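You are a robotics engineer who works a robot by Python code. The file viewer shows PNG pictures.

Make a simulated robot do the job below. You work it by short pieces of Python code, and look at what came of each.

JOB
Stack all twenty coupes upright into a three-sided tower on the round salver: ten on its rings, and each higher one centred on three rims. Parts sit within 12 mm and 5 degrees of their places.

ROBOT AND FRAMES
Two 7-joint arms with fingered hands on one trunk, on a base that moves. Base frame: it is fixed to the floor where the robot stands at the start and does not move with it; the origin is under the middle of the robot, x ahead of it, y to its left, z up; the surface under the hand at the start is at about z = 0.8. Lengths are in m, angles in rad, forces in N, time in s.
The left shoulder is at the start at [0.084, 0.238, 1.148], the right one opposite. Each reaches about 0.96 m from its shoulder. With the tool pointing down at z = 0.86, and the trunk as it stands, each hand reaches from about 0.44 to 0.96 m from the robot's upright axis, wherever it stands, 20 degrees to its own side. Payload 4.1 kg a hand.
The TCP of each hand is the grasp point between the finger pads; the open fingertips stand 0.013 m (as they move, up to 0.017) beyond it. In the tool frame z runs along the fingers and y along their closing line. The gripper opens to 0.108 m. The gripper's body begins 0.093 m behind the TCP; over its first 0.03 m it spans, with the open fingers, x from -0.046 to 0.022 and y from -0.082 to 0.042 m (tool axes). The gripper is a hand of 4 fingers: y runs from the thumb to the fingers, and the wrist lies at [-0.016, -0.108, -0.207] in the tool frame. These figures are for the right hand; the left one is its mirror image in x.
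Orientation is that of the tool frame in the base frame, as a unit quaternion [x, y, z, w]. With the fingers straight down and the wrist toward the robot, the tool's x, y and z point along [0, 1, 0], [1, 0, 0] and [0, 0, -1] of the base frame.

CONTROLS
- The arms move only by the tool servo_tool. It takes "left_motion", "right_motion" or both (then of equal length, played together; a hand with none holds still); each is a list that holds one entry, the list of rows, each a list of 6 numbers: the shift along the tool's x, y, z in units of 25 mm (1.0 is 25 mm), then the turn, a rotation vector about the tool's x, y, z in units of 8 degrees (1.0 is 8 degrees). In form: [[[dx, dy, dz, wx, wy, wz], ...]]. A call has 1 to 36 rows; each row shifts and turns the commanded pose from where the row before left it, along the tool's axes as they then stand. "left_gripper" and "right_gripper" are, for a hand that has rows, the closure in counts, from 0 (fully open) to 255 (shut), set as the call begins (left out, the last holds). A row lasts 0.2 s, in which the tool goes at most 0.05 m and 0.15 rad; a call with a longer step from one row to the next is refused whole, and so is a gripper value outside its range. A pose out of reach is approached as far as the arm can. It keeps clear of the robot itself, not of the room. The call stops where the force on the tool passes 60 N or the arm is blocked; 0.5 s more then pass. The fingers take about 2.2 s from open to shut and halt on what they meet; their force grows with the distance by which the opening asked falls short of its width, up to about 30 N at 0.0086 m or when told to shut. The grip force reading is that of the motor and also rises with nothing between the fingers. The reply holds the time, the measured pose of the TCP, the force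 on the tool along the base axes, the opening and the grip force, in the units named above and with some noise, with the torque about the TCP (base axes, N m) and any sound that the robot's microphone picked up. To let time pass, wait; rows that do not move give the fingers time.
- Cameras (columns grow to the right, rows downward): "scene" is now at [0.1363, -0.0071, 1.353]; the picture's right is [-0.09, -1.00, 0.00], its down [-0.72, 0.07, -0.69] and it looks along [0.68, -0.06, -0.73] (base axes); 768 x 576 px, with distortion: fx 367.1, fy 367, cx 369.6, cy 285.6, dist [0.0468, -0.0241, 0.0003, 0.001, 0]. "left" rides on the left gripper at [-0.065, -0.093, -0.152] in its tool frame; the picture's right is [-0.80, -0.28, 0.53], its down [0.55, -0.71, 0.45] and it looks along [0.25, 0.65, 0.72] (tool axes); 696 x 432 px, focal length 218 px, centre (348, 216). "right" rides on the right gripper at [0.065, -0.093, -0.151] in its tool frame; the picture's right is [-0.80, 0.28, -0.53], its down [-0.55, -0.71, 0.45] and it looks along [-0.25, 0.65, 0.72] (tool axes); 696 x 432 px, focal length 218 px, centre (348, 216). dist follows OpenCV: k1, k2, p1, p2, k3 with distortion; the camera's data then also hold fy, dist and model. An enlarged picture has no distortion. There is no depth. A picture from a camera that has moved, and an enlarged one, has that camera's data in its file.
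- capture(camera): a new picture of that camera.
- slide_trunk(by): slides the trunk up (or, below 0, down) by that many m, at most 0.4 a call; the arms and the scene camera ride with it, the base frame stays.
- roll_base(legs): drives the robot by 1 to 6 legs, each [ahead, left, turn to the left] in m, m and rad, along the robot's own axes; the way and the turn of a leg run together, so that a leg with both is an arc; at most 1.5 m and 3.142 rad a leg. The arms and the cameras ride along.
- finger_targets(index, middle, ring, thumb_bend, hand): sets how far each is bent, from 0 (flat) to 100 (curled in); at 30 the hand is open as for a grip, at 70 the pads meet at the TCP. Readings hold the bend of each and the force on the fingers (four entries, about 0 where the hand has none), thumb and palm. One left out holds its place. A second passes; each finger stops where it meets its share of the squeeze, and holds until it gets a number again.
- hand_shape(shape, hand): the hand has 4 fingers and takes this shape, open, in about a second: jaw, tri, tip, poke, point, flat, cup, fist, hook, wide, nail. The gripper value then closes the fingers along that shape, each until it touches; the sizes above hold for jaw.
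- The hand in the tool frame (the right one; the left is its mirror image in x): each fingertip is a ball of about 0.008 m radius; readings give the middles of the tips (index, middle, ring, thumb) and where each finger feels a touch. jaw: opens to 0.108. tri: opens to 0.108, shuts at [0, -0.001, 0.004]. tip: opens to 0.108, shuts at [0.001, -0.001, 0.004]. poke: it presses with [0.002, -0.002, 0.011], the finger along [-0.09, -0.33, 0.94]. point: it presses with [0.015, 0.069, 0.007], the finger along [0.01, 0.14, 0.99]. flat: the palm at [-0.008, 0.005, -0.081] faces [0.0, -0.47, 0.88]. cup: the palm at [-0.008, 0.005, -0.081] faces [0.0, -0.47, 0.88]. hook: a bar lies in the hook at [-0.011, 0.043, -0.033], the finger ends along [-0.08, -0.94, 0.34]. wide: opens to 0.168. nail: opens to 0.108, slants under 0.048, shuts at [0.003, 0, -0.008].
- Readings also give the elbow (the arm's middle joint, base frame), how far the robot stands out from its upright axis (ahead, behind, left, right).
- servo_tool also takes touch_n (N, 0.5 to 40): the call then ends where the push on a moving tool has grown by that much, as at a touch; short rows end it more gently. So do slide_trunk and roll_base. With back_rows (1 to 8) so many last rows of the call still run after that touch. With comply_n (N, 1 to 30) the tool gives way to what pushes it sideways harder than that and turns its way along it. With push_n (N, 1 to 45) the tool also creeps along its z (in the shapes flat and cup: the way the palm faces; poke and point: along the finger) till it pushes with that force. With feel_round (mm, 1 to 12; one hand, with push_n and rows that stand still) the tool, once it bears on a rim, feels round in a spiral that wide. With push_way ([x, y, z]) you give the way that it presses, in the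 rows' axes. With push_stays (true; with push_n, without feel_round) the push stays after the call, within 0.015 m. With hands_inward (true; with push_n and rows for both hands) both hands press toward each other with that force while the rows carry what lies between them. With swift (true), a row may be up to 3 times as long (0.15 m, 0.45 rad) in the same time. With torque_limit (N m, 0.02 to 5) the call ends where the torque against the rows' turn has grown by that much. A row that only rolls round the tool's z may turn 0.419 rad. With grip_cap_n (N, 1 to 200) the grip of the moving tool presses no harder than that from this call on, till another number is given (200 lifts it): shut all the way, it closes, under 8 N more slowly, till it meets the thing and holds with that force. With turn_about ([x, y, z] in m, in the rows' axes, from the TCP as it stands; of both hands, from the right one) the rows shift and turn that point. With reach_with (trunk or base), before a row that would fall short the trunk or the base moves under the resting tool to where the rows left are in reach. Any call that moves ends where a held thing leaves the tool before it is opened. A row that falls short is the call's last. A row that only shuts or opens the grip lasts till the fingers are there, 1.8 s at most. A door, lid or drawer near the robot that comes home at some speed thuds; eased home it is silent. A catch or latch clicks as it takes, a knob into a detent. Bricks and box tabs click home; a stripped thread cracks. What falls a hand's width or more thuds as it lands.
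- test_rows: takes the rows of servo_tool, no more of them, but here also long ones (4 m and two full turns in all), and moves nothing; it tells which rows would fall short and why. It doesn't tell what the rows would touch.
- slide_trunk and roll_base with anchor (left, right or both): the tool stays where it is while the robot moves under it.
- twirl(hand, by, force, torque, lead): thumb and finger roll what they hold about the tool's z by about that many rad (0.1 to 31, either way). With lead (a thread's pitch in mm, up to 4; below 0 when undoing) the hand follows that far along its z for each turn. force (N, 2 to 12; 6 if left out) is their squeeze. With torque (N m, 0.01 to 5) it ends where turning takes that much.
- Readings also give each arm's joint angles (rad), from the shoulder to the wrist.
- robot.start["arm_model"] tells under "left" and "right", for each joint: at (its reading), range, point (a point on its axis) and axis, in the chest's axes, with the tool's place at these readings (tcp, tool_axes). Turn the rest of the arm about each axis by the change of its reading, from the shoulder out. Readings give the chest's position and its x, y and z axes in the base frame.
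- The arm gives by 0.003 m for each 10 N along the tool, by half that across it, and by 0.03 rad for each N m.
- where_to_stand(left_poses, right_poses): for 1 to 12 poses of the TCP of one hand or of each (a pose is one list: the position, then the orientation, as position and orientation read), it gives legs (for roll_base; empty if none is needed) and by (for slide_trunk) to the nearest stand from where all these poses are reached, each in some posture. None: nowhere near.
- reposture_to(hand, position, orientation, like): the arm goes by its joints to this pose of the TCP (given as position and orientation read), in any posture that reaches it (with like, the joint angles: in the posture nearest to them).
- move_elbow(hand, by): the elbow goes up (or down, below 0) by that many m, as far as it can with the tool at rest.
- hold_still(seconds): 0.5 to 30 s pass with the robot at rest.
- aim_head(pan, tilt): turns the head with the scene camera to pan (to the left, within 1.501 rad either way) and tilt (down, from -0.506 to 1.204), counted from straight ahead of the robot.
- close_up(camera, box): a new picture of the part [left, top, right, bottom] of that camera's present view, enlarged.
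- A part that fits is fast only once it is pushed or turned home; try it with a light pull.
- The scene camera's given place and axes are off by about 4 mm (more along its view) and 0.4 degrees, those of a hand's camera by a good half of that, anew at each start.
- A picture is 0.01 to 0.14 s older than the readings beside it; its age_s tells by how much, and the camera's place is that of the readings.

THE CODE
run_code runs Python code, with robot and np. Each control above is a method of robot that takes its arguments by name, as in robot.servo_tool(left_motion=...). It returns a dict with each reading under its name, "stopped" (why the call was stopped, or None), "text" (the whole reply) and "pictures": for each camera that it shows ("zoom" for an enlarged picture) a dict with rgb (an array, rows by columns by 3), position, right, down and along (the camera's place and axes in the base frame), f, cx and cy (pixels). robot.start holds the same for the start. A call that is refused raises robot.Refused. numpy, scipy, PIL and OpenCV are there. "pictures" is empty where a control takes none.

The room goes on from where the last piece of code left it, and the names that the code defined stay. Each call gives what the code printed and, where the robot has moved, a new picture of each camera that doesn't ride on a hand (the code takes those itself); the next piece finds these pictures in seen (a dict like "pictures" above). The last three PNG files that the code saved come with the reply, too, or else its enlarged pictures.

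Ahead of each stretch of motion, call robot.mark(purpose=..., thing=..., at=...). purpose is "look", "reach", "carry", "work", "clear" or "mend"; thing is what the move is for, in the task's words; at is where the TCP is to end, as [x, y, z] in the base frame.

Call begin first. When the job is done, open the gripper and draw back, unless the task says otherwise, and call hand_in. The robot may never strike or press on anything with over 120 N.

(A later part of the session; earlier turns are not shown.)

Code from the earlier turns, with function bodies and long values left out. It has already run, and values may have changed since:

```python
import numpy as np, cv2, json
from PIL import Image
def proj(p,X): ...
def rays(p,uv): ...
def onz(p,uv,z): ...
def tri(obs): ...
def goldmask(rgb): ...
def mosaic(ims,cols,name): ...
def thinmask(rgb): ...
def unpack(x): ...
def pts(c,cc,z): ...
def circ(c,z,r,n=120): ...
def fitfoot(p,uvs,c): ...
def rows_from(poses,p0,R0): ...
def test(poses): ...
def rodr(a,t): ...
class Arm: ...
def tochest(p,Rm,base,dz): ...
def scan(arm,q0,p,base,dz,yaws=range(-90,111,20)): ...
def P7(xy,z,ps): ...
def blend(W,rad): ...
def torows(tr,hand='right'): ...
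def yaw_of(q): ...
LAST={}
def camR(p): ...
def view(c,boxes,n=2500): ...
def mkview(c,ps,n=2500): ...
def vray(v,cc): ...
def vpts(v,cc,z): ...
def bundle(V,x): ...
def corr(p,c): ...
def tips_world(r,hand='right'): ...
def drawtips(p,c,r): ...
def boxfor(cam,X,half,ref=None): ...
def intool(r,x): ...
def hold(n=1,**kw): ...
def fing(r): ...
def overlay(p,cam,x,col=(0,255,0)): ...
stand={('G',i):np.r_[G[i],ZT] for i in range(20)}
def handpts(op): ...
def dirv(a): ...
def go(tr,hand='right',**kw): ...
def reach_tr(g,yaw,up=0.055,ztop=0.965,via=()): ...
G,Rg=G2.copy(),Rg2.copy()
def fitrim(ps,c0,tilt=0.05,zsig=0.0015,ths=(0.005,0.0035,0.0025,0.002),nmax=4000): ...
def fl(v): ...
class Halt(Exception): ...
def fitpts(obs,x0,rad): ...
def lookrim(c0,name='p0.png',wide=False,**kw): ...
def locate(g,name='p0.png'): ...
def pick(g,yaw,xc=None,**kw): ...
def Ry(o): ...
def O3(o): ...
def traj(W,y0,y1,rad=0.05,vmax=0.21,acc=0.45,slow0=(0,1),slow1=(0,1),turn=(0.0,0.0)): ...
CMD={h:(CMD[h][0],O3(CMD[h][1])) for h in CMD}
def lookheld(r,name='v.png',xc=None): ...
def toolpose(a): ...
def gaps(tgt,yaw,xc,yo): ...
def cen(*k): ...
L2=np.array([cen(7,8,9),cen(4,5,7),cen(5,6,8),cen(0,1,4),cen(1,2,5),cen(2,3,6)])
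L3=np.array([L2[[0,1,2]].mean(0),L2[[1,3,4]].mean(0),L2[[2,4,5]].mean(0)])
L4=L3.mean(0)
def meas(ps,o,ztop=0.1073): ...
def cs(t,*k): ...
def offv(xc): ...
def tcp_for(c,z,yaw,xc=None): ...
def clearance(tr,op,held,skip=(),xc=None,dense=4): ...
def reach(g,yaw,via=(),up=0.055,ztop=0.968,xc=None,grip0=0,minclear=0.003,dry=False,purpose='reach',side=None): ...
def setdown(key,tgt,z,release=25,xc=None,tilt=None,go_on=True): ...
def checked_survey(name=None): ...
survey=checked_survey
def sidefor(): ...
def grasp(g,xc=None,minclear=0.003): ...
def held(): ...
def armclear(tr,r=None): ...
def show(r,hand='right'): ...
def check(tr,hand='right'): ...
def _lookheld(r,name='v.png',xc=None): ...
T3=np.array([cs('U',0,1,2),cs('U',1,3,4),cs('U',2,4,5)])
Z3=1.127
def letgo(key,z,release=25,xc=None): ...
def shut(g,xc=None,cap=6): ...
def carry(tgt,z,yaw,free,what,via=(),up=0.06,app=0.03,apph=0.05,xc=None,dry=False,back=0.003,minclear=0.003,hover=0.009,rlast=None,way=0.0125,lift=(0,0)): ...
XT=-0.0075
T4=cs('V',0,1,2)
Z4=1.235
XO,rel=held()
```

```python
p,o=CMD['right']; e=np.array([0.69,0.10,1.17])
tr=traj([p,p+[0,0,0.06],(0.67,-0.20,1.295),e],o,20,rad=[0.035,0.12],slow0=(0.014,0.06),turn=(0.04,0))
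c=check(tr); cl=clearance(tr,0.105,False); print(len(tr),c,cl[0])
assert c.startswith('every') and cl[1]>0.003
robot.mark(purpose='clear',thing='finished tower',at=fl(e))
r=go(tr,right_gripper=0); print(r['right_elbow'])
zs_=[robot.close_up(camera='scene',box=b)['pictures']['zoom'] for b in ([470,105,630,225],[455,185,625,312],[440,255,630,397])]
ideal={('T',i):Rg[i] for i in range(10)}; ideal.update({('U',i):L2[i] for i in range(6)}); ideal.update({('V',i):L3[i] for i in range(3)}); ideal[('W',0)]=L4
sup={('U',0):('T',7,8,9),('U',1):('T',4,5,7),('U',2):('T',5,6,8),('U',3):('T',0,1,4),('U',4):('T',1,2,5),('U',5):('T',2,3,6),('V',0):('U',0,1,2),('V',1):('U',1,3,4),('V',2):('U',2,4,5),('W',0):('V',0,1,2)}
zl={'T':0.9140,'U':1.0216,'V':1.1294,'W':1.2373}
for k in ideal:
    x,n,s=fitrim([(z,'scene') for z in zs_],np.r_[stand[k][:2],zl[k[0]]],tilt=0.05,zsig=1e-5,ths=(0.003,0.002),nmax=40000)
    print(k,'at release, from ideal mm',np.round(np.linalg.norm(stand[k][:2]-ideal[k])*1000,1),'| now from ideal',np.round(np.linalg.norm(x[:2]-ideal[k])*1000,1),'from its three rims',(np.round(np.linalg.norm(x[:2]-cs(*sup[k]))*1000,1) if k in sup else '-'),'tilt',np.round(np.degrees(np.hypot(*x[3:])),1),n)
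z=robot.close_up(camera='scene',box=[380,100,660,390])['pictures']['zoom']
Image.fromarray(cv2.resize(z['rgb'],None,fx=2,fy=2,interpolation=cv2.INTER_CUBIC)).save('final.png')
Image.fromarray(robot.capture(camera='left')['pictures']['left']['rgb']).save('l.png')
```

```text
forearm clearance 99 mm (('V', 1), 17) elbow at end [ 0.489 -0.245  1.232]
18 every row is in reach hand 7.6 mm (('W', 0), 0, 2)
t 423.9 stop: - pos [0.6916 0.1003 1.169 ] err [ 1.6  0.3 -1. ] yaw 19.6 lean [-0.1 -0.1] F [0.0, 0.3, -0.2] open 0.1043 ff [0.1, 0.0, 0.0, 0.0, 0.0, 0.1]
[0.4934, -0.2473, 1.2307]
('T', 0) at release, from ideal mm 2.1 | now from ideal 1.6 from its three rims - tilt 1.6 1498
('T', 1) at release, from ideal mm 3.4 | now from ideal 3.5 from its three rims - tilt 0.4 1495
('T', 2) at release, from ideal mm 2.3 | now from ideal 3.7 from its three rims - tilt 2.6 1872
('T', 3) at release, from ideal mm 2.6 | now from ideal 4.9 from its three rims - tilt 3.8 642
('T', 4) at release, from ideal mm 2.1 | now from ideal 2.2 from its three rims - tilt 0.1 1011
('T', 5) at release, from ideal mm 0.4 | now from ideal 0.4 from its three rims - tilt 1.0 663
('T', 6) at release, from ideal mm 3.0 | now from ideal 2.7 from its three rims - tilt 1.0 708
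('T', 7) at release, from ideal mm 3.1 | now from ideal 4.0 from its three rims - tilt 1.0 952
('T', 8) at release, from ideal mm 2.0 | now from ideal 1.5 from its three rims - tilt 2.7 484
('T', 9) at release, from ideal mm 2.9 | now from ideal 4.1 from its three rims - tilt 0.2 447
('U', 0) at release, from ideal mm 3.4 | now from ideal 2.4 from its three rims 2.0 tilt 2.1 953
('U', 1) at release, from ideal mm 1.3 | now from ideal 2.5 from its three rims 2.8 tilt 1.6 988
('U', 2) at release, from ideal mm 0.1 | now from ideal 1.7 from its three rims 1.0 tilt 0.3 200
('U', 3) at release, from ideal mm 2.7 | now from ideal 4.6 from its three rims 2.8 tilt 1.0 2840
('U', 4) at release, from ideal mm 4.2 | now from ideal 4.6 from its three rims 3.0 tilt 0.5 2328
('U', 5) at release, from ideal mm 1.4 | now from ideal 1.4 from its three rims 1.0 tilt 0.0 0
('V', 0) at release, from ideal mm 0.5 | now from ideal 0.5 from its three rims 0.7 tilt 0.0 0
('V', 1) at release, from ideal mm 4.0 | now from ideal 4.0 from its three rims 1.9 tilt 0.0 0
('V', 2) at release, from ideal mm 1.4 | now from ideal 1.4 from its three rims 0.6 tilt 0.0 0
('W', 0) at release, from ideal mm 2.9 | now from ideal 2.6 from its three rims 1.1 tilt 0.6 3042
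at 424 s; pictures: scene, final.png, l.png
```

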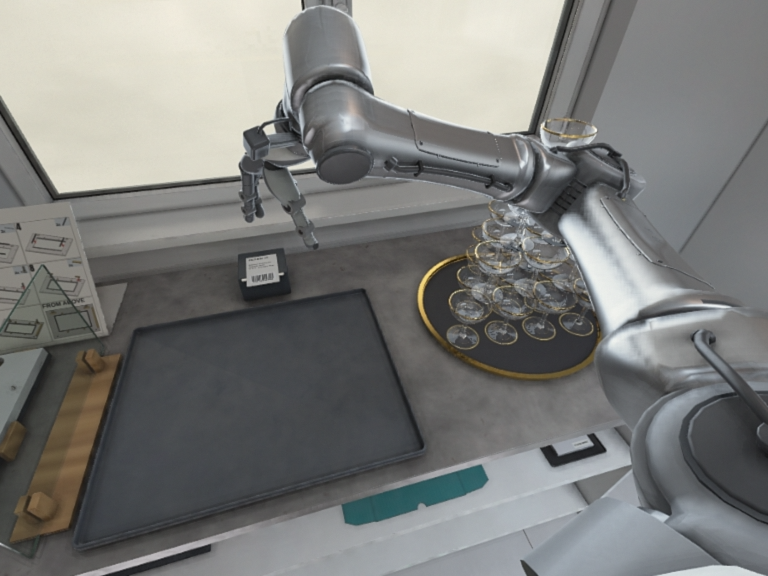

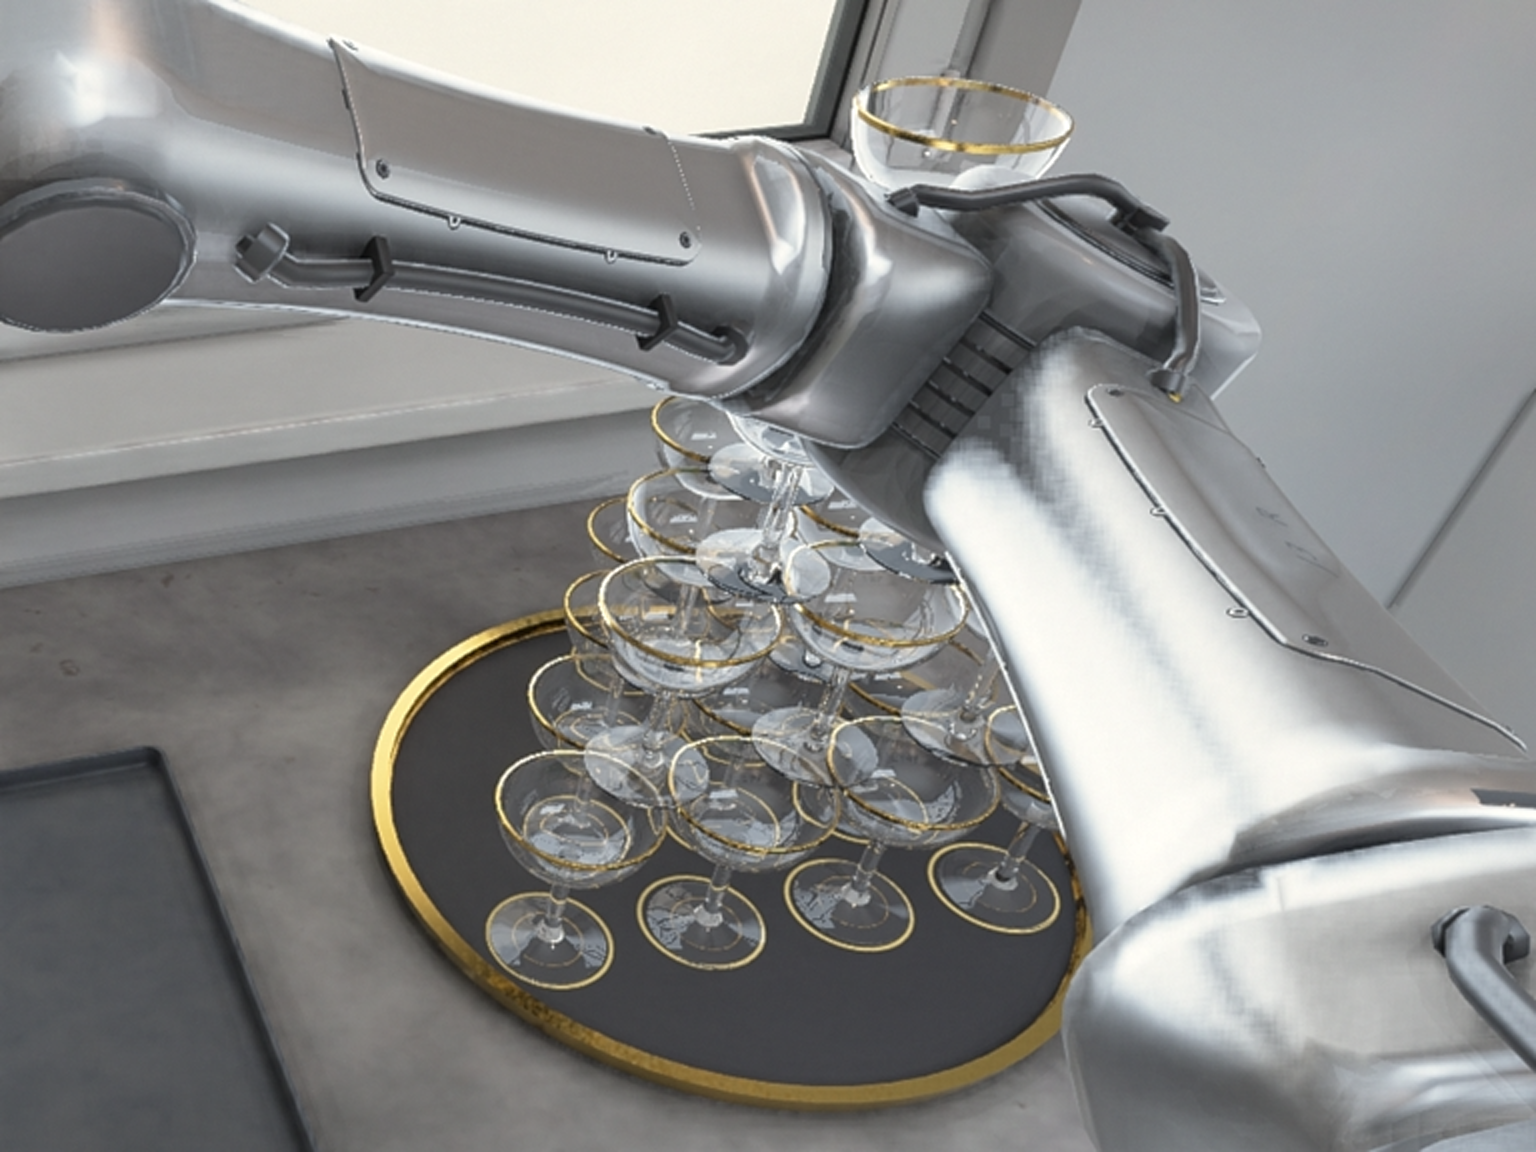

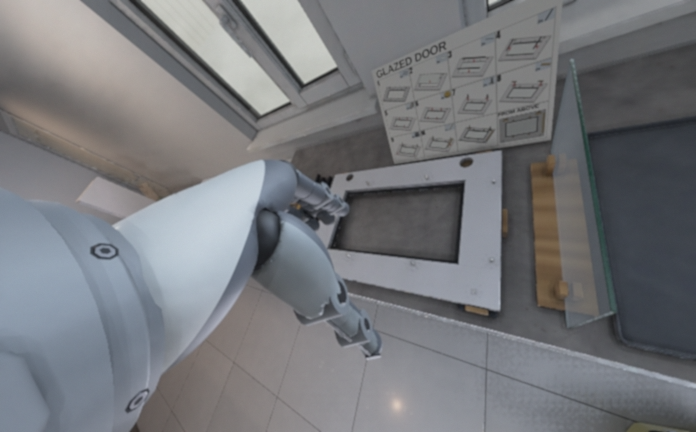

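Request:
hand_in()

```text
Handed in.
```

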